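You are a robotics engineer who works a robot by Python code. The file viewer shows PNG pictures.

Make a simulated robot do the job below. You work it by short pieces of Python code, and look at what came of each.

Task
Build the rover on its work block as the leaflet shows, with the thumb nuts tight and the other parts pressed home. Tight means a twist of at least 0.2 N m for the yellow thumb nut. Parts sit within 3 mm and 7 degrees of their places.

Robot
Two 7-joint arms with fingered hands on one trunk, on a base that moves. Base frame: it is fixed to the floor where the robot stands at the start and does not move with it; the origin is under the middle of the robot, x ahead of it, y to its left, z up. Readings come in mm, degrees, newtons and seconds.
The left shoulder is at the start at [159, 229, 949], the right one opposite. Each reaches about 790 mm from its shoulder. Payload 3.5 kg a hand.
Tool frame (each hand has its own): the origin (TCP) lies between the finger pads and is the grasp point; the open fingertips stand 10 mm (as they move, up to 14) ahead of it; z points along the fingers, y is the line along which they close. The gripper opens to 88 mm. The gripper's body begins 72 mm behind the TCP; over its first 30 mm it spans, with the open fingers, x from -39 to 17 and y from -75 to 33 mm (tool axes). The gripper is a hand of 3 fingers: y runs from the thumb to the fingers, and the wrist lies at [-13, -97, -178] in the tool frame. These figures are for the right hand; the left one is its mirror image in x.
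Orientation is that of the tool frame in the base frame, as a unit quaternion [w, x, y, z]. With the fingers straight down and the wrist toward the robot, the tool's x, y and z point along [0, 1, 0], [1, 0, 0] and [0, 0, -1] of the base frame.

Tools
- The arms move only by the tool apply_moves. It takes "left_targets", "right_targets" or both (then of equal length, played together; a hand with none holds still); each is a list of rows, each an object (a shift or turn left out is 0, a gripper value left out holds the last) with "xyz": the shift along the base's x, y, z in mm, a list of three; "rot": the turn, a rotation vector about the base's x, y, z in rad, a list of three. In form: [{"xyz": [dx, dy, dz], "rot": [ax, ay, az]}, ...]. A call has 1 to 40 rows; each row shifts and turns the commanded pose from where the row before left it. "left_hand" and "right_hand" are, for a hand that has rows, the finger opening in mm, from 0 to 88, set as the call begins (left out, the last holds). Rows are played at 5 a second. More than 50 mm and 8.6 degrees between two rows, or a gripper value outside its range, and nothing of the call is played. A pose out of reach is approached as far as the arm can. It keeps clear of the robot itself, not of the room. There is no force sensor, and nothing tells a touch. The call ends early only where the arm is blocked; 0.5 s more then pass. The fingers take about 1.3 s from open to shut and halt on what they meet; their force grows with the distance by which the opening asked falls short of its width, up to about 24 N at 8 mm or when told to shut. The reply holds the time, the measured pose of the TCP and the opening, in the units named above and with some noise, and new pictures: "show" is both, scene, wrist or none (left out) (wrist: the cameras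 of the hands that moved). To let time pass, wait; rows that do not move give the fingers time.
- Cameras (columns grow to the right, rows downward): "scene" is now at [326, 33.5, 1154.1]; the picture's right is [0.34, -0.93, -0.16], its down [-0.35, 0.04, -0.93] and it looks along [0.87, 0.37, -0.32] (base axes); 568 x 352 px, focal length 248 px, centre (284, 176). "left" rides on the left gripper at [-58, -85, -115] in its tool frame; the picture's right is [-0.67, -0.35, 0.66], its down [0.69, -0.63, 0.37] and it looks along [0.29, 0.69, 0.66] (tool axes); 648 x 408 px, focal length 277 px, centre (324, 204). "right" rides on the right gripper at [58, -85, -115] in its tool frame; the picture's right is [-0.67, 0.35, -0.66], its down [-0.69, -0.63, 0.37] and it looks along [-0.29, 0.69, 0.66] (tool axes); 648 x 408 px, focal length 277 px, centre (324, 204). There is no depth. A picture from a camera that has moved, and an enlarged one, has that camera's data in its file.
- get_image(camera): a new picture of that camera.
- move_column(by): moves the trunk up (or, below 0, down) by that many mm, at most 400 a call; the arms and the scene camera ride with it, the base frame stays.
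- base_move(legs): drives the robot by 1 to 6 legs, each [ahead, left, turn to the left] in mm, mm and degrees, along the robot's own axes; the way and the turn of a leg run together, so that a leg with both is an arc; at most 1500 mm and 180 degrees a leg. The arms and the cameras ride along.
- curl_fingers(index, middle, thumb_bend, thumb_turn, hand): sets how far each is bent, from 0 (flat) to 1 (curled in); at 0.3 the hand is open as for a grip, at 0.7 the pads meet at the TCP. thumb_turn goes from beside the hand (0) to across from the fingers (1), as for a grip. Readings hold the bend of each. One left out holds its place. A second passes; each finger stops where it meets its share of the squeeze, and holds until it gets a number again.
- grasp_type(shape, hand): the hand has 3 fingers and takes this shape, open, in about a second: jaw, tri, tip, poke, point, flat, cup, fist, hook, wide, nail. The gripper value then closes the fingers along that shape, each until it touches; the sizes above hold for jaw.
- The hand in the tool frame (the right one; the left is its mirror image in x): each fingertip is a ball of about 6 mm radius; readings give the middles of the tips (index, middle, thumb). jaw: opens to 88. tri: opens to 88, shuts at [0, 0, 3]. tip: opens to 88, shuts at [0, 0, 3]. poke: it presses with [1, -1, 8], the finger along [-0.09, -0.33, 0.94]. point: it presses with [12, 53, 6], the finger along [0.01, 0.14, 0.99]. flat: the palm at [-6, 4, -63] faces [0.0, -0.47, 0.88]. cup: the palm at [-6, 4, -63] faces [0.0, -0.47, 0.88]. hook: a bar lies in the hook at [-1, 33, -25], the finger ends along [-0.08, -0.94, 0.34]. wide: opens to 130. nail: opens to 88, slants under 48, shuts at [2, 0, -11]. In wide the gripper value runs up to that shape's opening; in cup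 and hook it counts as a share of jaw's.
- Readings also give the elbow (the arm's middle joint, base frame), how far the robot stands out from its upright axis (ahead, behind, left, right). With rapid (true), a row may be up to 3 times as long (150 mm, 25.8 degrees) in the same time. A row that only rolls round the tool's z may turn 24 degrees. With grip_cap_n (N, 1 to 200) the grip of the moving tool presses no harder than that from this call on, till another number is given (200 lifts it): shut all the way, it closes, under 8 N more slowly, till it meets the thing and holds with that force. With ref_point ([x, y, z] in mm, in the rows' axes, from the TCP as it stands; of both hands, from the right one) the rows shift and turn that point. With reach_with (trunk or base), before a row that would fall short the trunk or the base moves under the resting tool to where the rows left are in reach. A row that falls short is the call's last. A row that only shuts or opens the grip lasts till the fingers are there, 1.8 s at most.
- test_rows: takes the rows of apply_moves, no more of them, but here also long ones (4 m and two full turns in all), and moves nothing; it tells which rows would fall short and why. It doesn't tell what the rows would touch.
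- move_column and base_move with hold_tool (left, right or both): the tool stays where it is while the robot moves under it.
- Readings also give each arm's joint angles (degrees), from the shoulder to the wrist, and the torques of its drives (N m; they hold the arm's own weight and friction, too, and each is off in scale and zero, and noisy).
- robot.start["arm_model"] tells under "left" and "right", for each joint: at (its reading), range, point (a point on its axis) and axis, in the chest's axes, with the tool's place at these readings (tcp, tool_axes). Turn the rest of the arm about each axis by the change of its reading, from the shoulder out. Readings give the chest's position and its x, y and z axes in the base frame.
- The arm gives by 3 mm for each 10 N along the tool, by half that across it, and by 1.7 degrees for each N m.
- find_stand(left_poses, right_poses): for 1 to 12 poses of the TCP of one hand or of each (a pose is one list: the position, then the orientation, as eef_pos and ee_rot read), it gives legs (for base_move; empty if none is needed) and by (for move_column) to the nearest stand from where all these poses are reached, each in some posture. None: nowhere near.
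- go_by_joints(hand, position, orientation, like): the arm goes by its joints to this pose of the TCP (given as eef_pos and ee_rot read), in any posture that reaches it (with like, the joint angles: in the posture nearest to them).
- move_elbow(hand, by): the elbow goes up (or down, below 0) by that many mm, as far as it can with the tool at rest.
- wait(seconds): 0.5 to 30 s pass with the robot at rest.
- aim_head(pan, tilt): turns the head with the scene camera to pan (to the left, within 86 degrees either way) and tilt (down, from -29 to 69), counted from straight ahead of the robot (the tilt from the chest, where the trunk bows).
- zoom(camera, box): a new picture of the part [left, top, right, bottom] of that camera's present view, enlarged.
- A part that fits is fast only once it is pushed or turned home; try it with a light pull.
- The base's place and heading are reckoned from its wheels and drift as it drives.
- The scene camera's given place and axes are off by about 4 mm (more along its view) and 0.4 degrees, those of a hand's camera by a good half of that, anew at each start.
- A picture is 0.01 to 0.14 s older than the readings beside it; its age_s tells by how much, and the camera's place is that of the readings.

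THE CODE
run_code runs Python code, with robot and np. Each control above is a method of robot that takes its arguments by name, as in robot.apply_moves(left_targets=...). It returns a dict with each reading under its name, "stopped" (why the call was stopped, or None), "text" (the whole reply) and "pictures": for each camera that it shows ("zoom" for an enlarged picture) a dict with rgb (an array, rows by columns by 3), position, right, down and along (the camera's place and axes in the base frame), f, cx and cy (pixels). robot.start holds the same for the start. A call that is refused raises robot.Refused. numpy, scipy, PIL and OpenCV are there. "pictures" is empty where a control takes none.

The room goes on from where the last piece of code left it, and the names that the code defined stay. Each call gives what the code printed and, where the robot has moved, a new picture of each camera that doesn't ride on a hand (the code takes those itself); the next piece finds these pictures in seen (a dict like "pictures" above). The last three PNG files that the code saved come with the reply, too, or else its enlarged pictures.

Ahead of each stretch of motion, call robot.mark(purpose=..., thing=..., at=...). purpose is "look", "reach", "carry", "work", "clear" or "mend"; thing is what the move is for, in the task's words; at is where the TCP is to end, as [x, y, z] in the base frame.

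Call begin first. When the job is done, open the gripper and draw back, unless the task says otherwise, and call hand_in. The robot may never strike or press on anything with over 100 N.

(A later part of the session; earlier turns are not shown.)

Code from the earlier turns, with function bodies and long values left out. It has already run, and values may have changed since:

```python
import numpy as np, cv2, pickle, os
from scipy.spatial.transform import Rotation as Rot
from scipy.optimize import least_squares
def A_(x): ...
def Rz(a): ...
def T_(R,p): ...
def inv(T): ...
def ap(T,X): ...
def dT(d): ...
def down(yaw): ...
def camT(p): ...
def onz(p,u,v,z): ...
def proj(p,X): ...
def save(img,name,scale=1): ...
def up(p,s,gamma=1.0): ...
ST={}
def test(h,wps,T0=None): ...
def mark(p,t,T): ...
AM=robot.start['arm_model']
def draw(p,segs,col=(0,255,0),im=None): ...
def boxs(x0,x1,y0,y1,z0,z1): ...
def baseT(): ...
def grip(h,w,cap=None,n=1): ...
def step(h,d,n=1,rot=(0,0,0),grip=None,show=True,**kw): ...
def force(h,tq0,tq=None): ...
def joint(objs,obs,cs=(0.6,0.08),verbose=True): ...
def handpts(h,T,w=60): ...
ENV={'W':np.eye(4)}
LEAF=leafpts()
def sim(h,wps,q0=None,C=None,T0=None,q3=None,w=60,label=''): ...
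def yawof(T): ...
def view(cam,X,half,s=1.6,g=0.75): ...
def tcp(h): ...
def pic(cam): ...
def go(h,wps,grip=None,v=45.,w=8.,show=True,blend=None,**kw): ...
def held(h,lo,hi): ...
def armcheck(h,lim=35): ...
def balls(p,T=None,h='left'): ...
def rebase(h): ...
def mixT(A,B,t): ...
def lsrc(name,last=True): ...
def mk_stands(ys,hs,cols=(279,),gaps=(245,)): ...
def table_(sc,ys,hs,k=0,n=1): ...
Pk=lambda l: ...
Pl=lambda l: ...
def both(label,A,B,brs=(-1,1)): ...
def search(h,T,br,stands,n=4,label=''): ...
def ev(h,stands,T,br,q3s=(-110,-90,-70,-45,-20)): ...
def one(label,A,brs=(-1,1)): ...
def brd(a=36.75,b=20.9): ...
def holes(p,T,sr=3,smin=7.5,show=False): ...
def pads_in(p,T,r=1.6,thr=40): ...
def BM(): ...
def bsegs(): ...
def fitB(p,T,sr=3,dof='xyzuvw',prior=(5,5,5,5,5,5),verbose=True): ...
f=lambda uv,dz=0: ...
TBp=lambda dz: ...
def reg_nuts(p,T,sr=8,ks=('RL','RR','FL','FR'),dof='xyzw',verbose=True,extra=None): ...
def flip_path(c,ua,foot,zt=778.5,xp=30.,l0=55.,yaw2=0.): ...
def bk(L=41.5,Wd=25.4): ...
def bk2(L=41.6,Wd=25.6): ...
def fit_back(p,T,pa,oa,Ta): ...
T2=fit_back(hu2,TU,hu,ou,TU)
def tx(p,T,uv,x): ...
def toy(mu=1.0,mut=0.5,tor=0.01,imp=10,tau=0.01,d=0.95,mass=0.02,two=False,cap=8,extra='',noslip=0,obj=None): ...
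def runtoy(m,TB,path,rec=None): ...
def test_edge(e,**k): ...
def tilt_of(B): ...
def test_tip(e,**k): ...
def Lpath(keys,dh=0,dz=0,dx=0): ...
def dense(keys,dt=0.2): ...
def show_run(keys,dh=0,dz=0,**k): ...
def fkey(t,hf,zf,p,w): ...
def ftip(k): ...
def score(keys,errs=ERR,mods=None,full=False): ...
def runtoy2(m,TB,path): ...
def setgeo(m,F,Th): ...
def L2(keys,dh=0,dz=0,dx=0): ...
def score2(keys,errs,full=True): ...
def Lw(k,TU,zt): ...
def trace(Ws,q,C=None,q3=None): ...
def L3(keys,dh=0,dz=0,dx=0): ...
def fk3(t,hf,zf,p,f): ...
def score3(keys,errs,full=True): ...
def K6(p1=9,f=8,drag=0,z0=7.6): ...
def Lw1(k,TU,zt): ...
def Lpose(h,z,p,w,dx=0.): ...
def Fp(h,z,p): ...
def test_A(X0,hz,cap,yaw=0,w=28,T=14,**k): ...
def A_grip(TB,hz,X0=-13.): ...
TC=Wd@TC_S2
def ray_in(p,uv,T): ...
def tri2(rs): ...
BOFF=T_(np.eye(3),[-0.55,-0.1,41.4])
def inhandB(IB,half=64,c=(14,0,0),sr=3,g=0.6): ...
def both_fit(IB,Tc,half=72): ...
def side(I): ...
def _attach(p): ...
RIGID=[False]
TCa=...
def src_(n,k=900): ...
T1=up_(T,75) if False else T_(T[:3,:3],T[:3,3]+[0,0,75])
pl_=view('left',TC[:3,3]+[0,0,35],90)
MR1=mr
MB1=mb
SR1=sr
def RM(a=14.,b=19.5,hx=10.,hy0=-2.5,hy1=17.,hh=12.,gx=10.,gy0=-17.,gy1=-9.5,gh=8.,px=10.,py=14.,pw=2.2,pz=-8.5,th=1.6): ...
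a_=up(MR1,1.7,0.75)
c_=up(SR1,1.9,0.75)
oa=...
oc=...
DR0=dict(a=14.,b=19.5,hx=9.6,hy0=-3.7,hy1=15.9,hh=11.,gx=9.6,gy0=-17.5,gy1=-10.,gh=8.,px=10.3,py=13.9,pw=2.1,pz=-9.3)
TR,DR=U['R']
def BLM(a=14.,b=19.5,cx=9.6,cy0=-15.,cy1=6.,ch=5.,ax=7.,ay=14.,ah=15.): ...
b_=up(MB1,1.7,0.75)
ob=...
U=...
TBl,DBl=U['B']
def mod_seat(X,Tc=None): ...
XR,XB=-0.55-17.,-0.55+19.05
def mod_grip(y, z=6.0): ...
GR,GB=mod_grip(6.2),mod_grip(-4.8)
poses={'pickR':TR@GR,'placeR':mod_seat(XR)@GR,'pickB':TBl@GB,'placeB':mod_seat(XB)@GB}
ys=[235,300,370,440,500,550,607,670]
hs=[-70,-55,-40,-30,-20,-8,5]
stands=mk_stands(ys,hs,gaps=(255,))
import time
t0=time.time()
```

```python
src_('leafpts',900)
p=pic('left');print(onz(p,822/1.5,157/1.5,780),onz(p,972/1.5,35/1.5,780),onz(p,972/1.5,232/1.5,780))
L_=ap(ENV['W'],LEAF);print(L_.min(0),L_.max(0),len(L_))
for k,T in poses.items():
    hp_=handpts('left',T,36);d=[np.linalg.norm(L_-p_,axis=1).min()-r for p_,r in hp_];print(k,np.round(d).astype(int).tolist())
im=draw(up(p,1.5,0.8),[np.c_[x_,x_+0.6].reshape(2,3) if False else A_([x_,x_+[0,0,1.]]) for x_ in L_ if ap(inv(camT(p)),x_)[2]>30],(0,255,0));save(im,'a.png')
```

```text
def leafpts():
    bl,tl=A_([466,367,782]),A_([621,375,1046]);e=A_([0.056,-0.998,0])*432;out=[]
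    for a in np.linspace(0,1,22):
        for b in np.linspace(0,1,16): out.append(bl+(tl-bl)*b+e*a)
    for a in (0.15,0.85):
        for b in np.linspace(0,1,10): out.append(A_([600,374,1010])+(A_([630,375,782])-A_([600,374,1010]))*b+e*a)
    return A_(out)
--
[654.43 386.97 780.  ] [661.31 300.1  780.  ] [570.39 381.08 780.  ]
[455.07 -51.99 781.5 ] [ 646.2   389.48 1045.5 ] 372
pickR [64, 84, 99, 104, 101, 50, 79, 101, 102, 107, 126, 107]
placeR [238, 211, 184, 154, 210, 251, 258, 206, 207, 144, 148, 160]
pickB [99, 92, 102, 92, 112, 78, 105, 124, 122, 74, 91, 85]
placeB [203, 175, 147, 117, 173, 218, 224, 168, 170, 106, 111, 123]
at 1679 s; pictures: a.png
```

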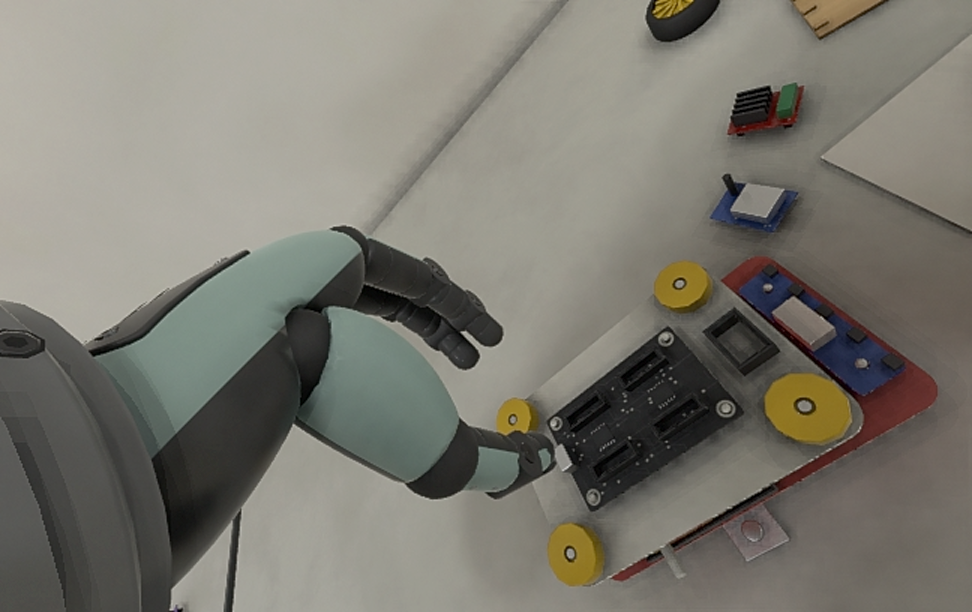

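```python
def off(T,d): return T_(T[:3,:3],T[:3,3]+A_(d))
ys=[440,480,520,550,580,607];hs=[-35,-28,-20,-12,-5,5]
stands=mk_stands(ys,hs,gaps=(250,))
sc={k:np.minimum(ev('left',stands,T,-1)[0],ev('left',stands,off(T,[10,45,50]) if k=='pickR' else off(T,[0,0,50]),-1)[0]) for k,T in poses.items()}
for i,y in enumerate(ys): print('%4d:'%y,' |'.join(' '.join('%2d'%v if v>0 else ' .' for v in sc[k].reshape(len(ys),-1)[i]) for k in poses))
print(ap(inv(ENV['W']),baseT()[:3,3]),yawof(inv(ENV['W'])@baseT()))
W1=[off(poses['pickR'],[0,90,130]),off(poses['pickR'],[0,20,40]),poses['pickR'],off(poses['pickR'],[0,20,40]),off(poses['placeR'],[30,-30,40]),poses['placeR']]
test('left',W1);sim('left',W1,w=36)
```

```text
440: 22 22 22 22 22  . |14 18 23 30 36 45 |36 42 43 43 43 36 |12 16 22 28 35 44
 480: 22 22 22 22 22  . |14 18 24 31 37 47 |40 43 43 43 43 27 |13 17 24 31 37 47
 520: 22 22 22 22  .  . |15 20 26 33 40 49 |43 43 43 43 36 16 |15 20 27 34 40 50
 550: 22 22 22  .  .  . |16 21 28 36 42 52 |43 43 43 41 29  . |17 23 30 36 43 49
 580: 22 22 22  .  .  . |18 24 31 38 45 49 |43 43 43 35 20  . |20 26 33 40 47 43
 607: 22 22  .  .  .  . |21 27 34 41 48 44 |43 43 42 27  .  . |23 29 36 44 51 39
[155.19 601.43   0.5 ] -21.554467787526946
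every row is in reach
left fingertips at the last pose, as now bent (base frame): [[552.0, 543.0, 866.0], [567.0, 544.0, 867.0], [553.0, 596.0, 868.0]]
 q [ 51.  27. -42.  80.  60. -76.  42.] err 0 margin 28(j4) leaf/wall/table [ 89. 294. 165.] elbow [ 514.  808. 1079.]
 q [ 53.   9. -42.  50.  46. -56.  30.] err 0 margin 32(j2) leaf/wall/table [ 42. 298.  86.] elbow [ 486.  716. 1066.]
 q [ 60.  -1. -42.  25.  47. -40.  18.] err 0 margin 22(j2) leaf/wall/table [ 50. 303.  46.] elbow [ 471.  661. 1087.]
 q [ 53.   9. -42.  50.  46. -56.  30.] err 0 margin 32(j2) leaf/wall/table [ 42. 301.  86.] elbow [ 486.  716. 1066.]
 q [ 37.  40. -42. 104.  82. -74.   7.] err 0 margin 40(j4) leaf/wall/table [ 73. 332. 104.] elbow [ 482.  902. 1059.]
 q [ 28.  42. -42. 109.  77. -70.   3.] err 0 margin 35(j4) leaf/wall/table [144. 424. 118.] elbow [ 449.  932. 1040.]
at 1679 s; pictures: scene
```

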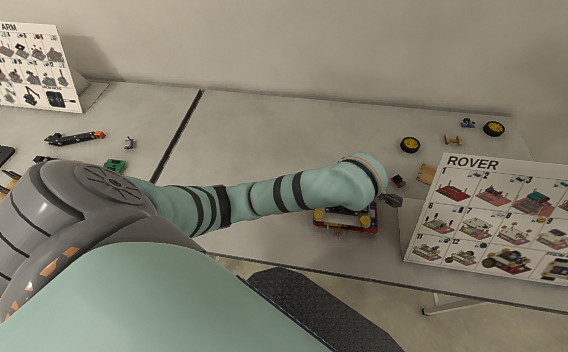

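```python
code='''
def redboxes():
    B=[(-14,14,-20,20,-1.6,0),(-9.7,9.7,-17.85,-10.15,0,8.2),(-10.3,10.3,11.9,16.2,-9.5,-1.6),(-10.3,10.3,-16.2,-11.9,-9.5,-1.6),(-9.7,9.7,-3.8,16.2,0,11.35)]
    return B
def blueboxes():
    return [(-14,14,-20,20,-1.6,0),(-9.9,9.9,-15.7,6.05,0,8.1),(-10.3,10.3,11.9,16.2,-9.5,-1.6),(-10.3,10.3,-16.2,-11.9,-9.5,-1.6)]
def boxsegs(B): return [s for b in B for s in boxs(*b)]
def finger_balls(h='left',T=None,grow=0.8):
    T=tcp(h) if T is None else T;o=[]
    for t in A_(ST[h+'_fingertips']):
        sg=np.sign(t[1]-A_(ST[h+'_fingertips'])[:,1].mean())
        for s in np.arange(0,60,4.): o.append(np.r_[ap(T,t+s*A_([0,sg*0.42,-0.9])),6.3+grow+0.14*s])
    return A_(o)
def hidden(o,P,B,skip=None):
    """points P (model frame) hidden from o by boxes B"""
    hid=np.zeros(len(P),bool);D=P-o
    for i,b in enumerate(B):
        lo=A_(b[0::2],float)+0.12;hi=A_(b[1::2],float)-0.12
        with np.errstate(divide='ignore',invalid='ignore'): t1=(lo-o)/D;t2=(hi-o)/D
        a=np.minimum(t1,t2).max(1);c=np.maximum(t1,t2).min(1);hid|=(a<c)&(a<1)&(c>0)
    return hid
def hid_balls(o,P,S):
    if S is None or not len(S): return np.zeros(len(P),bool)
    D=P-o;L=np.linalg.norm(D,axis=1);D=D/L[:,None];c=S[:,:3]-o;t=np.clip(D@c.T,0,L[:,None]);d=np.linalg.norm(c[None]-t[...,None]*D[:,None],axis=2);return (d<S[None,:,3]).any(1)
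def box_edges(B,ds=1.5):
    P=[];D=[]
    for b in B:
        lo=A_(b[0::2],float);hi=A_(b[1::2],float)
        for k in range(3):
            i,j=[a for a in range(3) if a!=k];n=int((hi[k]-lo[k]-1.2)/ds)
            if n<1: continue
            for u in (lo[i],hi[i]):
                for v in (lo[j],hi[j]):
                    for s in np.linspace(lo[k]+0.9,hi[k]-0.9,n):
                        p_=np.zeros(3);p_[i]=u;p_[j]=v;p_[k]=s;P.append(p_);D.append(np.eye(3)[k])
    return A_(P),A_(D)
def efit(p,T,B,sr=(3,1.5,0.8,0.5),dof='xyzuvw',prior=(5,5,5,5,5,5),S=None,occ=(),edges=None,thr=1.2,verbose=True,keep=None):
    """edge fit of a model of boxes; occ: [(T,boxes)] that may hide it"""
    ps=p if isinstance(p,list) else [p];P,D=box_edges(B) if edges is None else edges
    if keep is not None: k=keep(P,D);P,D=P[k],D[k]
    idx=['xyzuvw'.index(c) for c in dof];T0=T.copy();x=np.zeros(len(idx));Ss=S if isinstance(S,list) else [S]*len(ps)
    ims=[cv2.GaussianBlur(q['rgb'].astype('float32'),(0,0),1.2) for q in ps]
    def pose(x): d=np.zeros(6);d[idx]=x;return T0@dT(d)
    for r in sr:
        T=pose(x);obs=[]
        for q,im,S_ in zip(ps,ims,Ss):
            o=camT(q)[:3,3];X=ap(T,P);v=~hidden(ap(inv(T),o),P,B)&~hid_balls(o,X,S_)
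            for To,Bo in occ: v&=~hidden(ap(inv(To),o),ap(inv(To),X),Bo)
            uv=proj(q,X);H,W=im.shape[:2];v&=(uv[:,0]>8)&(uv[:,0]<W-8)&(uv[:,1]>8)&(uv[:,1]<H-8)
            if v.sum()<3: continue
            uv=uv[v];t=proj(q,ap(T,P[v]+D[v]*0.5))-uv;t/=np.linalg.norm(t,axis=1)[:,None];n=np.c_[-t[:,1],t[:,0]]
            k=q['f']/np.linalg.norm(X[v].mean(0)-o);R_=max(r*k,2.);s=np.arange(-R_-1,R_+1.01,0.5);val=0
            for j in (-3,0,3):
                G=(uv[:,None]-0.5+s[None,:,None]*n[:,None]+j*t[:,None]).astype('float32');val=val+cv2.remap(im,G[...,0],G[...,1],cv2.INTER_LINEAR,borderMode=cv2.BORDER_REPLICATE)/3
            g=np.linalg.norm(val[:,4:]-val[:,:-4],axis=2)/2;s2=s[2:-2];gw=np.minimum(g,6+0.25*g)*(1-0.6*(s2/R_)**2);b=gw.argmax(1);gm=g[np.arange(len(g)),b];ok=(gm>thr)&(b>0)&(b<len(s2)-1)
            obs.append((q,P[v][ok],(uv+s2[b][:,None]*n)[ok],n[ok],k))
        def res(x):
            T=pose(x);return np.r_[np.concatenate([((proj(q,ap(T,Pm))-m)*n).sum(1)/k/0.2 for q,Pm,m,n,k in obs]),x/A_(prior,float)[idx]]
        s_=least_squares(res,x,loss='cauchy',f_scale=max(r/0.2/3,1.),max_nfev=30);x=s_.x
    e=res(x)[:-len(idx)]*0.2;T=pose(x);sd=np.sqrt(np.diag(np.linalg.pinv(s_.jac.T@s_.jac)))
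    if verbose: print(' efit n',len(e),'good',(np.abs(e)<0.25).sum(),'d',x.round(2),'sd',sd.round(2))
    return T,int((np.abs(e)<0.25).sum())
def vis(p,T,B,S=None,col=(0,255,0),im=None,occ=(),edges=None):
    P,D=box_edges(B,0.8) if edges is None else edges;o=camT(p)[:3,3];X=ap(T,P);v=~hidden(ap(inv(T),o),P,B)&~hid_balls(o,X,S)
    for To,Bo in occ: v&=~hidden(ap(inv(To),o),ap(inv(To),X),Bo)
    im=np.ascontiguousarray(p['rgb'].copy()) if im is None else im
    for u,w in proj(p,X[v]): cv2.circle(im,(int(round((u-0.5)*16)),int(round((w-0.5)*16))),16,col,-1,cv2.LINE_AA,4)
    return im
def eul(T): return Rot.from_matrix(T[:3,:3]).as_euler('xyz',degrees=True).round(1)
def off(T,d): return T_(T[:3,:3],T[:3,3]+A_(d))
'''
open('lib25.py','w').write(code);exec(code)
T1,_=efit(a_,TR,redboxes(),dof='xyw');T2,_=efit(b_,TBl,blueboxes(),dof='xyw')
save(vis(a_,T1,redboxes()),'a.png');save(vis(b_,T2,blueboxes()),'b.png');src_('dT')
```

```text
Traceback (most recent call last):
  File "code624", line 73, in <module>
    T1,_=efit(a_,TR,redboxes(),dof='xyw');T2,_=efit(b_,TBl,blueboxes(),dof='xyw')
         ~~~~^^^^^^^^^^^^^^^^^^^^^^^^^^^^
TypeError: A_() takes 1 positional argument but 2 were given
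at 1679 s; pictures: none, as the robot has not moved
```

```python
code=code.replace('A_(b[0::2],float)','A_(b[0::2])').replace('A_(b[1::2],float)','A_(b[1::2])').replace('A_(prior,float)','A_(prior)')
open('lib25.py','w').write(code);exec(code)
T1,_=efit(a_,TR,redboxes(),dof='xyw');T2,_=efit(b_,TBl,blueboxes(),dof='xyw')
save(vis(a_,T1,redboxes()),'a.png');save(vis(b_,T2,blueboxes()),'b.png');src_('dT')
```

```text
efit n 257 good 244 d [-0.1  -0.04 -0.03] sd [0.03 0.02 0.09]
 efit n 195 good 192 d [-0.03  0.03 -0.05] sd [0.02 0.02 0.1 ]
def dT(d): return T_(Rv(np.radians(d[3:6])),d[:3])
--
at 1679 s; pictures: a.png, b.png
```

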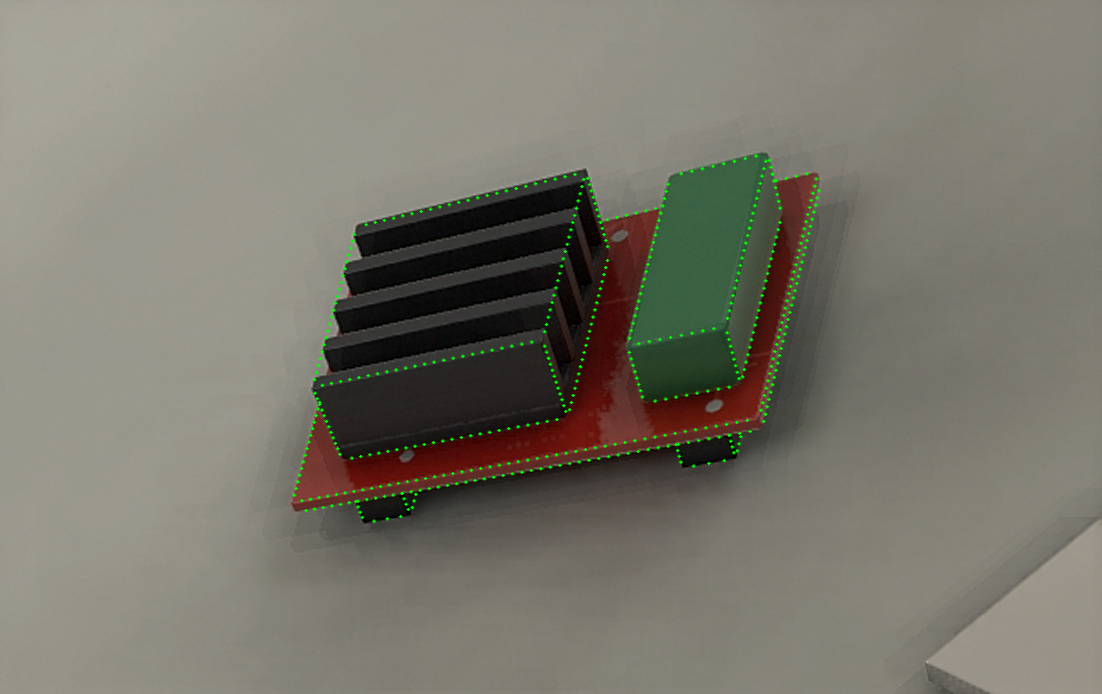

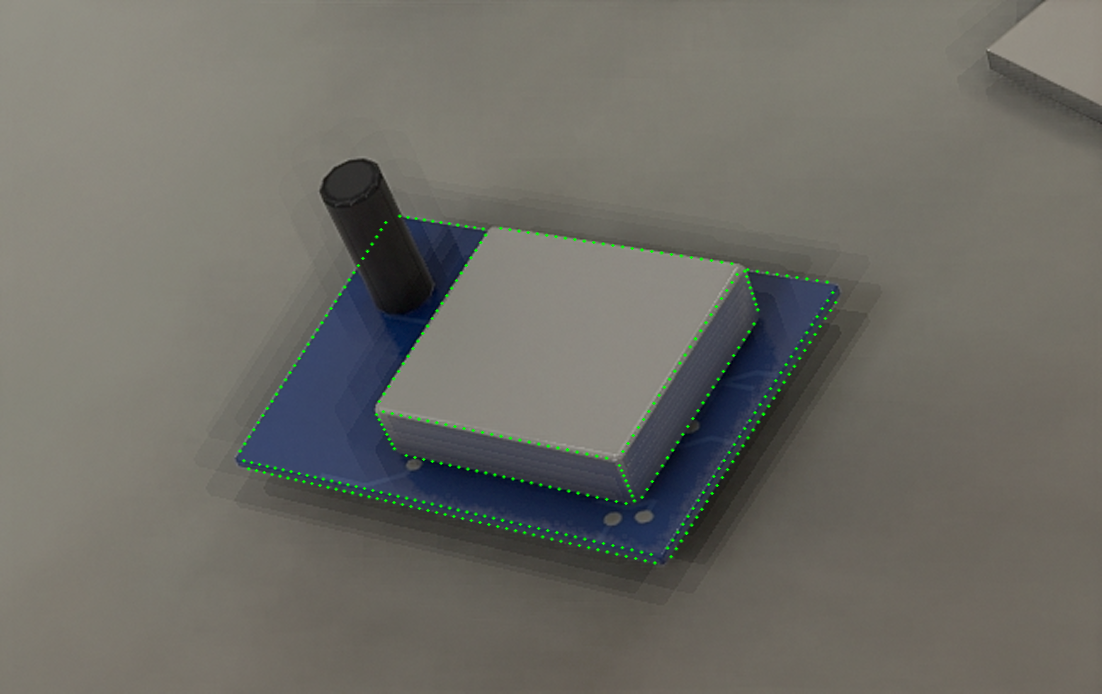

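```python
TR=T1;TBl=T2
GR=mod_grip(6.2,6.8);G=TR@GR
mark('reach','red driver module',G)
src_('mkrows',1100)
W1=[off(G,[-12,85,112]),off(G,[0,10,26])]
go('left',W1,grip=35,v=40,w=8);armcheck('left',25);rebase('left')
p=view('left',TR[:3,3],45,s=1.6,g=0.7);S=finger_balls()
T1,n=efit(p,TR,redboxes(),sr=(5,3,1.5,0.8,0.5),S=S,dof='xyzw')
print(T1[:3,3],eul(T1),ST['chest position'])
save(draw(p,balls(p),(255,255,0),vis(p,T1,redboxes(),S)),'a.png');PR1=p
```

```text
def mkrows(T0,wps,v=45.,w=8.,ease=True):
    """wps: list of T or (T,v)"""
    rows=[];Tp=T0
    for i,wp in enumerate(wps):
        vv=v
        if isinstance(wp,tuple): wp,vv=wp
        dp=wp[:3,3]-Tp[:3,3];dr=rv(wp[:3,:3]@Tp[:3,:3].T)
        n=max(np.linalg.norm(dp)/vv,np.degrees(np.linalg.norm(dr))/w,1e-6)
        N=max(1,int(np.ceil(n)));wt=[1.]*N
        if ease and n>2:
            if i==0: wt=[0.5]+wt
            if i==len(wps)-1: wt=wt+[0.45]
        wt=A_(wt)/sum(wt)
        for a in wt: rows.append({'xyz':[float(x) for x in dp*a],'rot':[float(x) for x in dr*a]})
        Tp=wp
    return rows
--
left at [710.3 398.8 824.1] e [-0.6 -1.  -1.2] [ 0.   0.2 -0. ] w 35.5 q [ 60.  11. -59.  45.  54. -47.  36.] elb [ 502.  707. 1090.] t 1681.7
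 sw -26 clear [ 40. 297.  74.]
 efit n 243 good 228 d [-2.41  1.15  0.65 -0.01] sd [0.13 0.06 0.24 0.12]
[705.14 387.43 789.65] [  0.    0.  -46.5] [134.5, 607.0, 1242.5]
at 1682 s; pictures: scene, a.png
```

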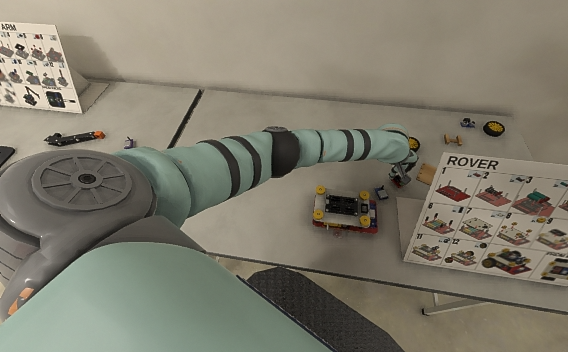

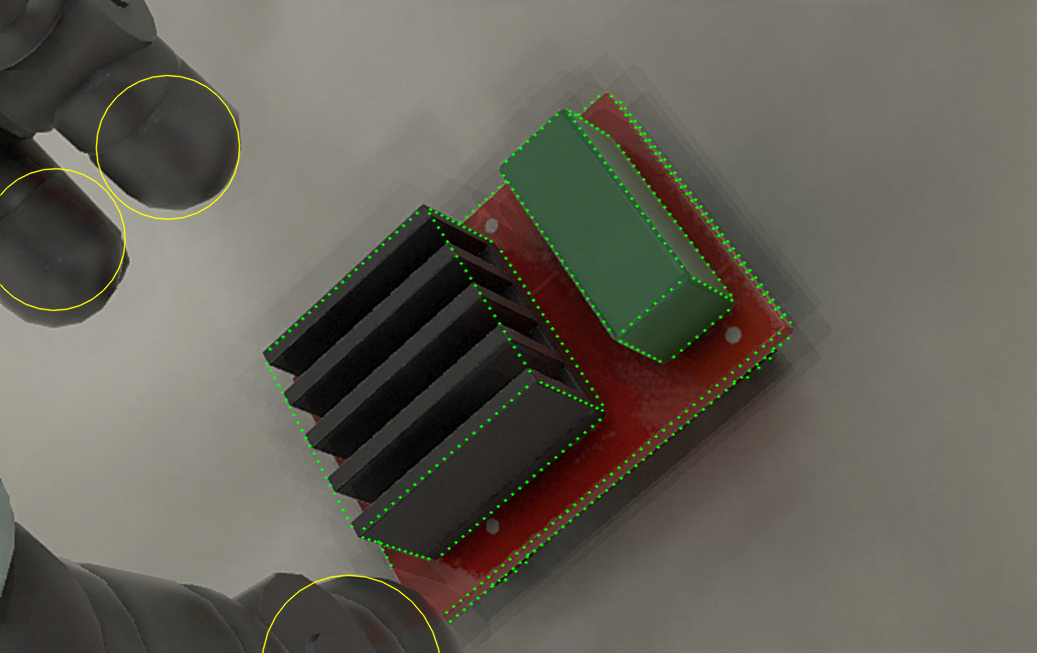

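```python
TR=T1;GR=mod_grip(4.3,6.8);G=TR@GR
go('left',[off(G,[0,0,12]),G],v=12);
p=view('left',TR[:3,3],40,s=1.6,g=0.7);S=finger_balls()
T1,n=efit(p,TR,redboxes(),sr=(2,1.5,0.8,0.5),S=S,dof='xyzw')
print('tips in module',ap(inv(T1)@tcp('left'),A_(ST['left_fingertips'])).round(1))
save(draw(p,balls(p),(255,255,0),vis(p,T1,redboxes(),S)),'a.png');TR=T1
```

```text
left at [708.3 390.4 799.2] e [1.  0.8 2.3] [ 0.2 -0.3  0. ] w 35.5 q [ 60.   6. -60.  35.  54. -41.  31.] elb [ 489.  684. 1089.] t 1683.4
 efit n 216 good 209 d [ 1.11 -0.32 -0.96 -0.1 ] sd [0.15 0.09 0.23 0.16]
tips in module [[ 22.1   0.2   6.3]
 [ 22.6  13.1   7.5]
 [-25.7   4.9   8.6]]
at 1683 s; pictures: scene, a.png
```

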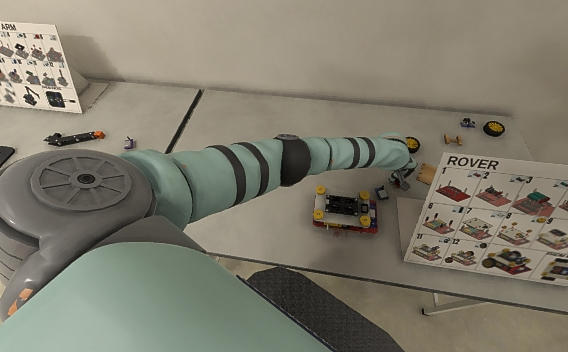

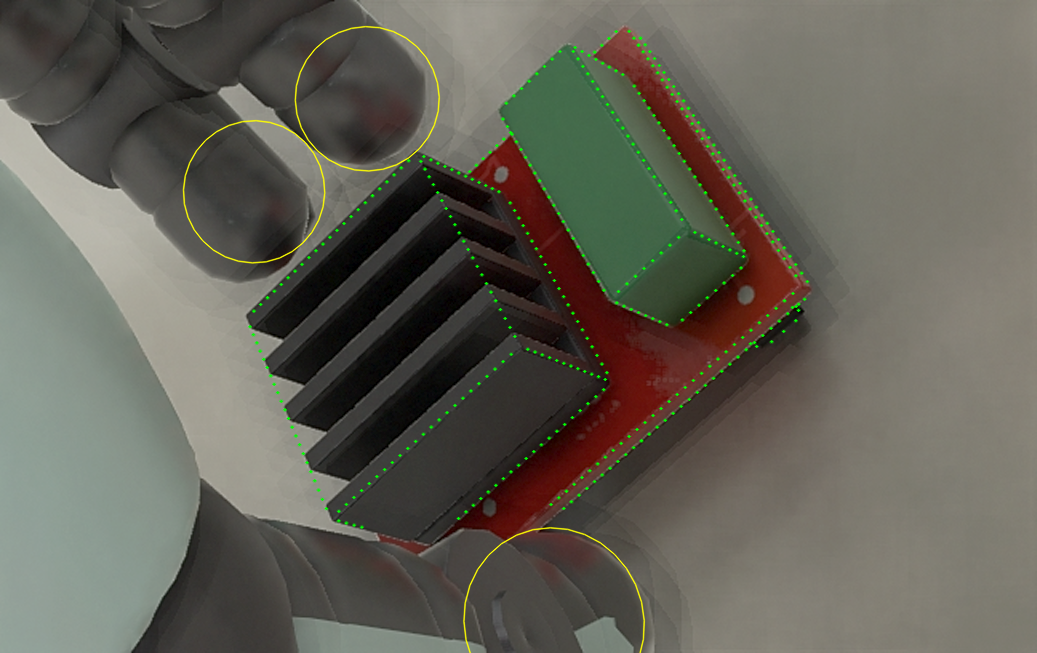

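```python
d=TR[:3,:3]@A_([1.0,0,-0.4])
r=step('left',d,1,grip=0,grip_cap_n=8);r=grip('left',0,8)
print(ST['left_gripper_width'])
p=view('left',TR[:3,3],40,s=1.6,g=0.7);S=finger_balls()
T1,n=efit(p,TR,redboxes(),sr=(2,1.5,0.8,0.5),S=S)
print('tips in module',ap(inv(T1)@tcp('left'),A_(ST['left_fingertips'])).round(1),eul(T1))
save(draw(p,balls(p),(255,255,0),vis(p,T1,redboxes(),S)),'a.png')
```

```text
left pos [708.4 390.1 801.1] w 22.2 tq [13.78  1.34  1.7   2.08 -0.04  0.18 -0.06] 
width 14.3 tips [[-5.7, 11.3, 3.2], [9.9, 13.2, 2.8], [-0.7, -15.8, 1.8]] pos [708.4, 390.1, 801.2] None
14.3
 efit n 136 good 118 d [ 1.15  0.88 -0.79  1.17 -5.26 -2.66] sd [0.3  0.18 0.5  0.45 0.68 0.32]
tips in module [[ 10.8  -1.3   6.7]
 [ 11.9  14.4   6.7]
 [-16.3   2.4  10.5]] [  1.3  -5.2 -49.3]
at 1685 s; pictures: scene, a.png
```

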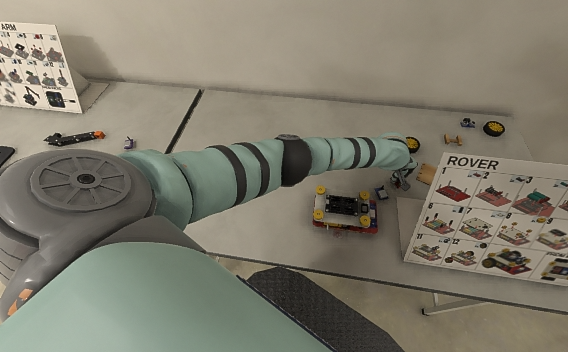

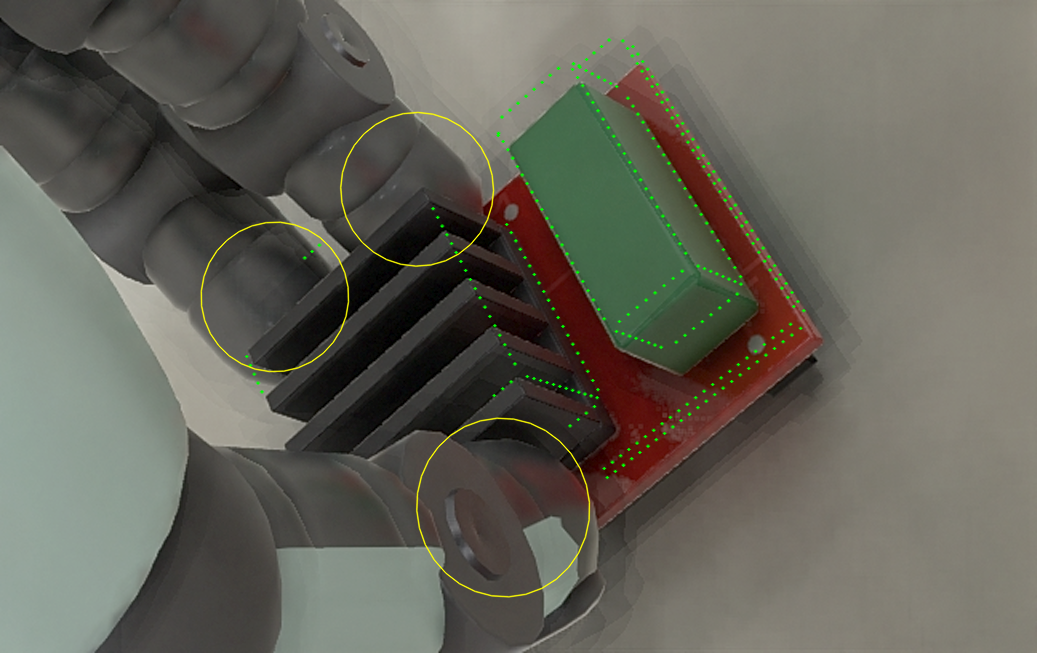

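```python
best=None
for dx in (-4,-2.5,-1):
    T1,n=efit(p,TR@T_(np.eye(3),[dx,0,0]),redboxes(),sr=(2,1.5,0.8,0.5),S=S,prior=(3,3,1.5,2,2,3))
    if best is None or n>best[1]: best=(T1,n)
T1=best[0]
print('tips in module',ap(inv(T1)@tcp('left'),A_(ST['left_fingertips'])).round(1),eul(T1),T1[:3,3])
save(draw(p,balls(p),(255,255,0),vis(p,T1,redboxes(),S)),'a.png')
```

```text
efit n 167 good 150 d [ 1.32  0.54  0.08  0.93  0.84 -1.05] sd [0.25 0.12 0.33 0.33 0.62 0.25]
 efit n 166 good 151 d [-0.23  0.51  0.19  0.95  0.83 -1.15] sd [0.25 0.12 0.34 0.32 0.6  0.26]
 efit n 167 good 150 d [-1.86  0.46  0.31  0.82  1.35 -0.98] sd [0.25 0.12 0.33 0.32 0.54 0.24]
tips in module [[ 13.8  -1.2   6.9]
 [ 15.4  14.5   7.1]
 [-13.4   3.2   7.8]] [  0.9   0.8 -47.7] [704.18 388.73 788.89]
at 1685 s; pictures: a.png
```

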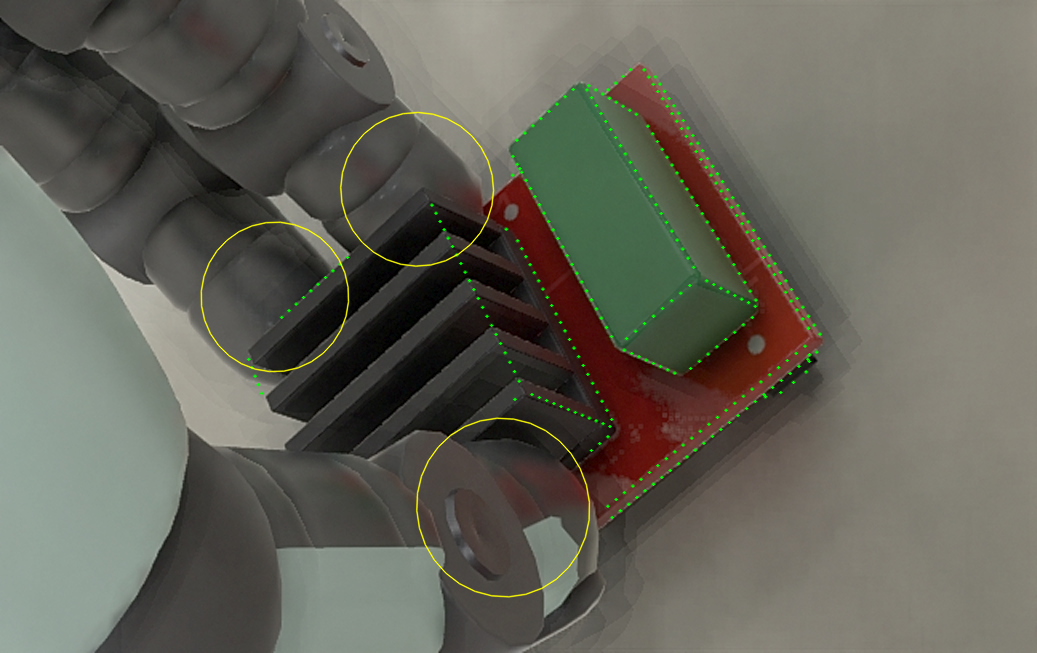

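```python
code2='''
def inhandM(I,B,half=40,c=(0,0,0),sr=(2.5,1.5,0.8,0.5),name=None,p=None):
    T=tcp('left');p=view('left',ap(T@I,c),half,s=1.6,g=0.7) if p is None else p;S=finger_balls()
    T1,n=efit(p,T@I,B,sr=sr,S=S,prior=(2,2,2,3,3,3),verbose=False);I1=inv(T)@T1
    tp=ap(inv(I1),A_(ST['left_fingertips']));print('t %.1f n %d tips'%(ST['t'],n),tp.round(1).tolist(),'eul',eul(T1),'w',ST['left_gripper_width'])
    if name: save(draw(p,balls(p),(255,255,0),vis(p,T1,B,S)),name)
    return I1,n,p
'''
open('lib25.py','a').write(code2);exec(code2)
IR=inv(tcp('left'))@T1;RIGID[0]=True
SEAT=mod_seat(XR);mark('carry','red driver module',SEAT@inv(IR))
T=tcp('left');go('left',[off(T,[0,2,12]),off(T,[-3,14,28])],v=16)
IR,n,p=inhandM(IR,redboxes(),name='a.png')
held('left',12,21)
H=off(SEAT,[0,0,16])@inv(IR)
sim('left',[off(mixT(tcp('left'),H,0.35),[10,15,45]),off(H,[0,0,8]),H],w=20)
```

```text
left at [705.9 403.7 826.8] e [-0.3  1.5  1.4] [ 0.2 -0.3 -0. ] w 14.2 q [ 59.  14. -61.  51.  53. -50.  41.] elb [ 509.  725. 1086.] t 1686.1
t 1686.1 n 162 tips [[14.5, 0.1, 6.2], [14.6, 14.5, 6.4], [-13.7, 4.2, 7.5]] eul [  1.5  -0.1 -49.6] w 14.2
 q [ 55.  35. -61.  85.  66. -59.  38.] err 0 margin 48(j2) leaf/wall/table [ 67. 328. 110.] elbow [ 531.  835. 1107.]
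 q [ 44.  54. -61. 113.  76. -55.  17.] err 0 margin 31(j4) leaf/wall/table [108. 377. 142.] elbow [ 504.  943. 1116.]
 q [ 43.  53. -61. 112.  75. -55.  16.] err 0 margin 32(j4) leaf/wall/table [147. 425. 136.] elbow [ 502.  942. 1111.]
at 1686 s; pictures: scene, a.png
```

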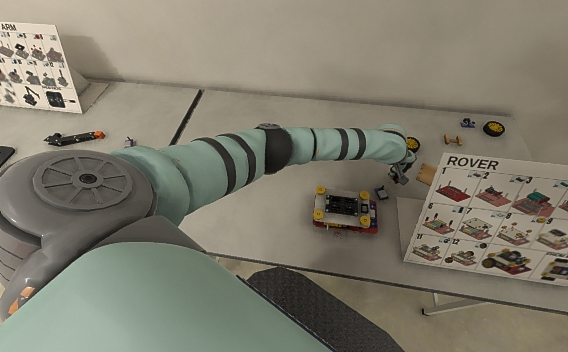

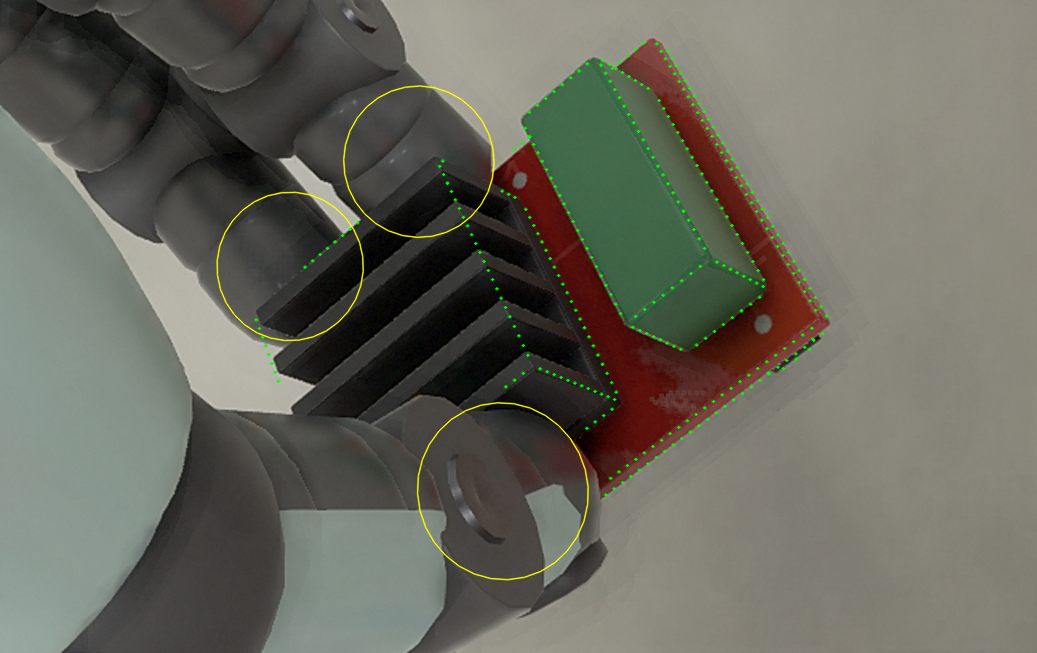

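```python
code3='''
SOX=[(-29.1,-4.9),(6.9,31.2)]
def boardboxes():
    return [(-42,42,-25.8,25.8,-2.2,0)]+[(a,b,c,d,0,7.) for a,b in SOX for c,d in ((-17.9,-10.),(10.,17.9))]
'''
open('lib25.py','a').write(code3);exec(code3)
TBd=TCa@T_(np.eye(3),[-0.55,-0.1,41.9])
Tq,oo=fitB(pl_,TC@BOFF,sr=3)
Tq2,n=efit(pl_,Tq,boardboxes(),sr=(1.5,0.8,0.5),thr=0.6)
print(Tq[:3,3],Tq2[:3,3],eul(Tq2));save(vis(up(pl_,1,0.7),Tq2,boardboxes()),'b.png')
H=off(SEAT,[0,0,16])@inv(IR)
go('left',[off(mixT(tcp('left'),H,0.35),[10,15,45]),off(H,[0,0,6]),H],v=36,w=8);rebase('left')
IR,n,p=inhandM(IR,redboxes(),half=58,c=(0,-8,-10),name='a.png');PH1=p
```

```text
B [550.74 551.22 851.94] [ -0.28   0.01 -85.07] sd [0.13 0.19 0.46 0.5  0.45 0.17] 
 rms 0.04 [('l0.hFR', 0.09), ('l0.p1', 0.08), ('l0.p3', 0.06)] cam dev [0.]
4 holes 24 pads
 efit n 521 good 497 d [-0.2   0.05 -0.45  1.01 -0.17 -0.11] sd [0.02 0.04 0.1  0.1  0.11 0.04]
[550.74 551.22 851.94] [550.77 551.42 851.5 ] [  0.7  -0.2 -85.2]
left at [555.6 566.5 887.4] e [0.5 0.8 1. ] [-0.  -0.2 -0.2] w 15.5 q [ 43.  54. -61. 112.  75. -54.  16.] elb [ 503.  944. 1112.] t 1689.1
t 1689.1 n 152 tips [[14.8, 0.3, 5.5], [15.5, 14.7, 5.8], [-13.3, 4.8, 7.1]] eul [  0.2   1.5 -83. ] w 15.5
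at 1689 s; pictures: scene, b.png, a.png
```

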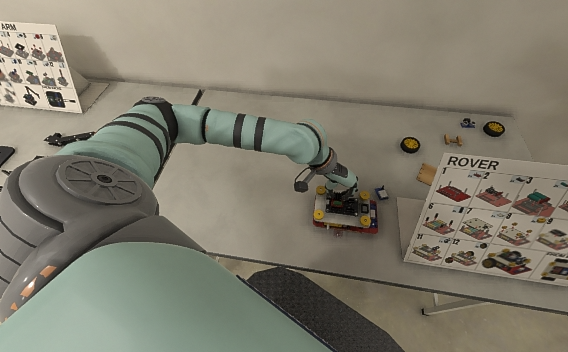

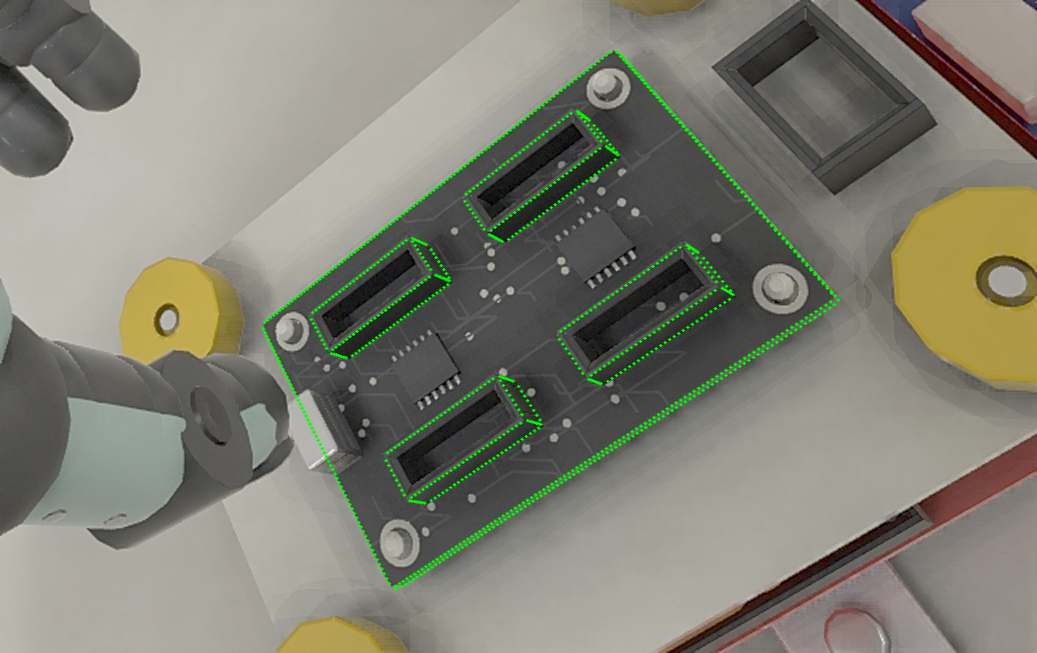

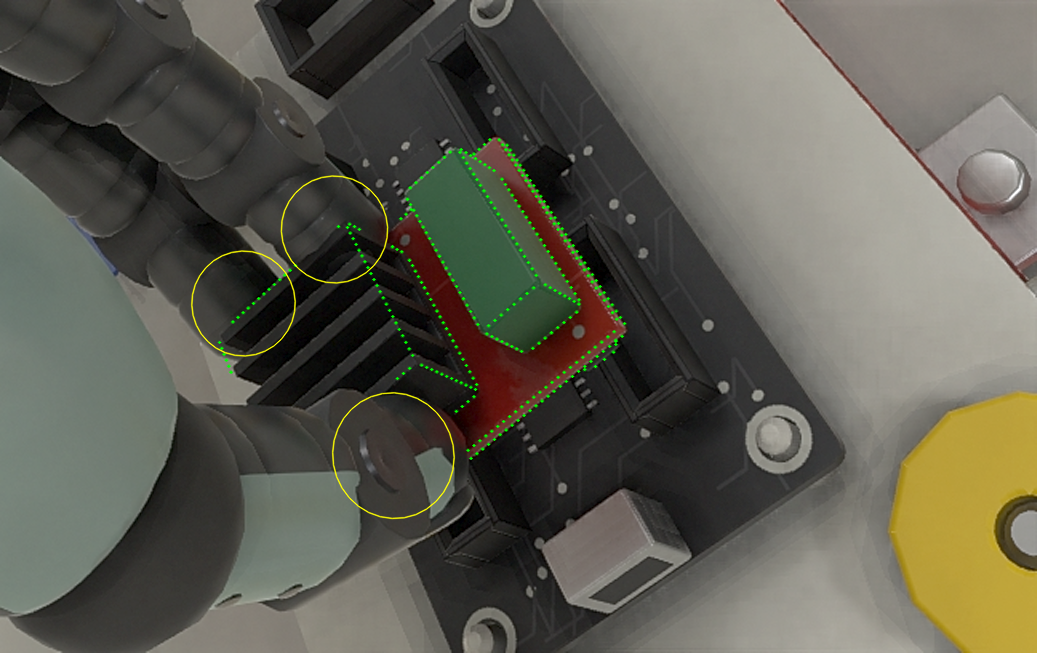

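```python
code4='''
def mod_rel(I,TB,B,X,name=None,half=58,p=None):
    I1,n,p=inhandM(I,B,half=half,c=(0,-8,-10),p=p);Tm=tcp('left')@I1;S=finger_balls()
    Tb,oo=fitB(p,TB,sr=3,dof='xyzw',verbose=False)
    Tb2,nb=efit(p,Tb,boardboxes(),sr=(1.2,0.8,0.5),thr=0.6,S=S,occ=[(Tm,B)],dof='xyzw',prior=(1,1,0.6,1,1,0.6),verbose=False)
    for k,T in (('pads %d'%len(oo),Tb),('edges %d'%nb,Tb2)):
        E=inv(T@T_(np.eye(3),[X,0,9.5]))@Tm;print(k,'board',T[:3,3].round(1),round(yawof(T),1),'| module vs seat',E[:3,3].round(2),eul(E),'feet',ap(E,[0,0,-9.5]).round(2)[:2])
    if name: save(vis(p,Tb2,boardboxes(),S,(0,200,255),vis(p,Tm,B,S),occ=[(Tm,B)]),name)
    return I1,Tb2,p
'''
open('lib25.py','a').write(code4);exec(code4)
IR,TBd,p=mod_rel(IR,T_(Rz(-85.2),Tq2[:3,3]),redboxes(),-17.,'a.png',p=PH1)
```

```text
t 1689.1 n 155 tips [[14.8, 0.3, 5.5], [15.6, 14.7, 5.8], [-13.3, 4.8, 7.0]] eul [  0.2   1.7 -82.9] w 15.5
pads 14 board [550.8 553.1 850.7] -85.1 | module vs seat [-0.19  0.03 18.77] [0.2 1.7 2.2] feet [-0.48  0.05]
edges 257 board [550.8 552.9 850.3] -85.3 | module vs seat [-0.4   0.03 19.15] [0.2 1.7 2.4] feet [-0.69  0.05]
at 1689 s; pictures: a.png
```

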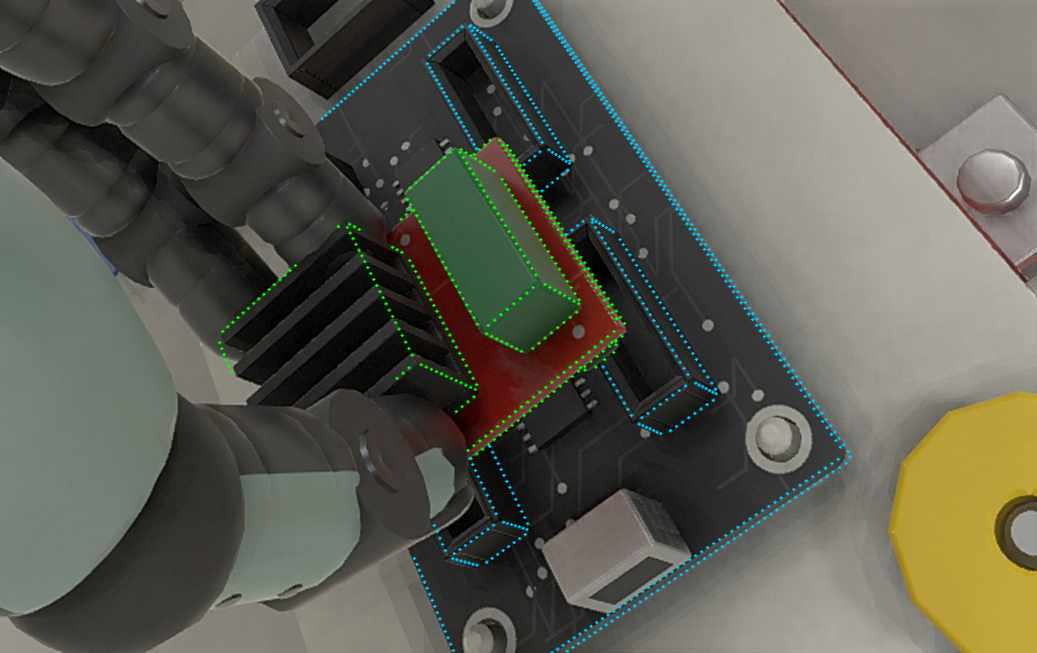

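```python
SEAT=TBd@T_(np.eye(3),[-17,0,9.5])
go('left',[off(SEAT,[0,0,8.8])@inv(IR)],v=6,w=2);rebase('left')
IR,TBd,p=mod_rel(IR,TBd,redboxes(),-17.,'a.png')
```

```text
left at [555.8 567.  877.8] e [ 0.2 -0.4 -0.1] [-0.1  0.1  0.1] w 15.4 q [ 42.  54. -61. 110.  77. -50.   9.] elb [ 502.  943. 1111.] t 1690.0
t 1690.0 n 156 tips [[14.7, 0.3, 5.6], [15.7, 14.7, 5.8], [-12.7, 5.9, 6.8]] eul [  0.1   0.7 -84.4] w 15.4
pads 10 board [552.5 552.1 850.3] -85.6 | module vs seat [ 0.04 -1.18  8.41] [0.1 0.7 1.2] feet [-0.07 -1.16]
edges 220 board [552.4 552.3 850.7] -85.6 | module vs seat [ 0.19 -1.09  8.04] [0.1 0.7 1.2] feet [ 0.08 -1.07]
at 1690 s; pictures: scene, a.png
```

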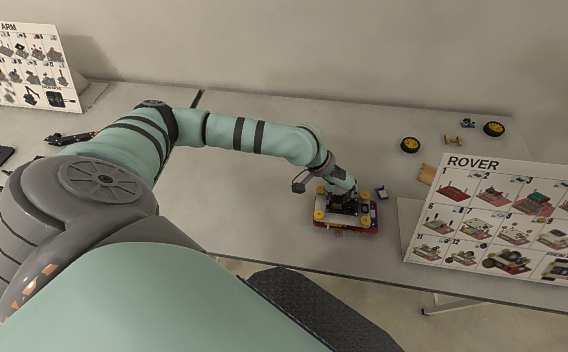

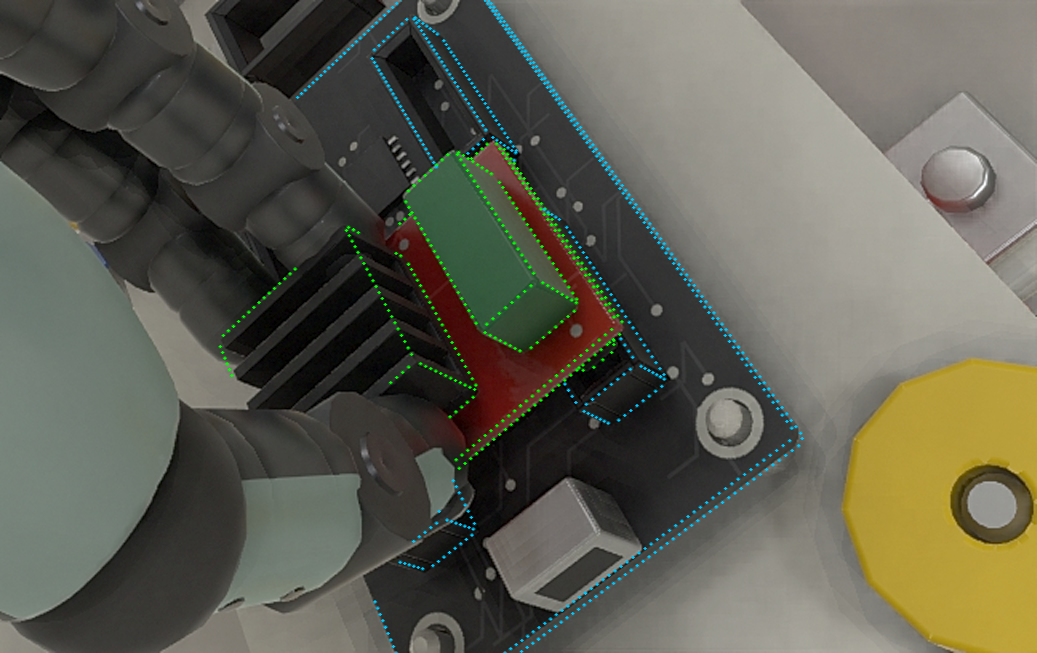

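```python
SEAT=TBd@T_(np.eye(3),[-17,0.1,9.5]);tq0=A_(ST['left_joint torques'])
go('left',[off(SEAT,[0,0,7.6])@inv(IR),off(SEAT,[0,0,3.5])@inv(IR)],v=2.2,w=2)
print('F',force('left',tq0).round(1))
IR,TBd,p=mod_rel(IR,TBd,redboxes(),-17.,'a.png')
```

```text
left at [557.8 566.4 872.7] e [-1.1  1.   1.8] [-0.  -0.   0.2] w 15.4 q [ 42.  53. -62. 109.  78. -49.   6.] elb [ 496.  947. 1107.] t 1690.9
F [ 0.8 -1.4 -1.9]
t 1690.9 n 148 tips [[14.7, 0.1, 5.5], [15.5, 14.5, 6.1], [-12.8, 5.4, 7.1]] eul [ -1.4  -0.4 -86.2] w 15.4
pads 11 board [552.6 551.9 850.5] -85.5 | module vs seat [-0.3   0.19  3.69] [-1.4 -0.4 -0.8] feet [-0.23 -0.04]
edges 209 board [552.3 551.9 850.9] -85.6 | module vs seat [-0.25  0.44  3.21] [-1.4 -0.4 -0.6] feet [-0.17  0.21]
at 1691 s; pictures: scene, a.png
```

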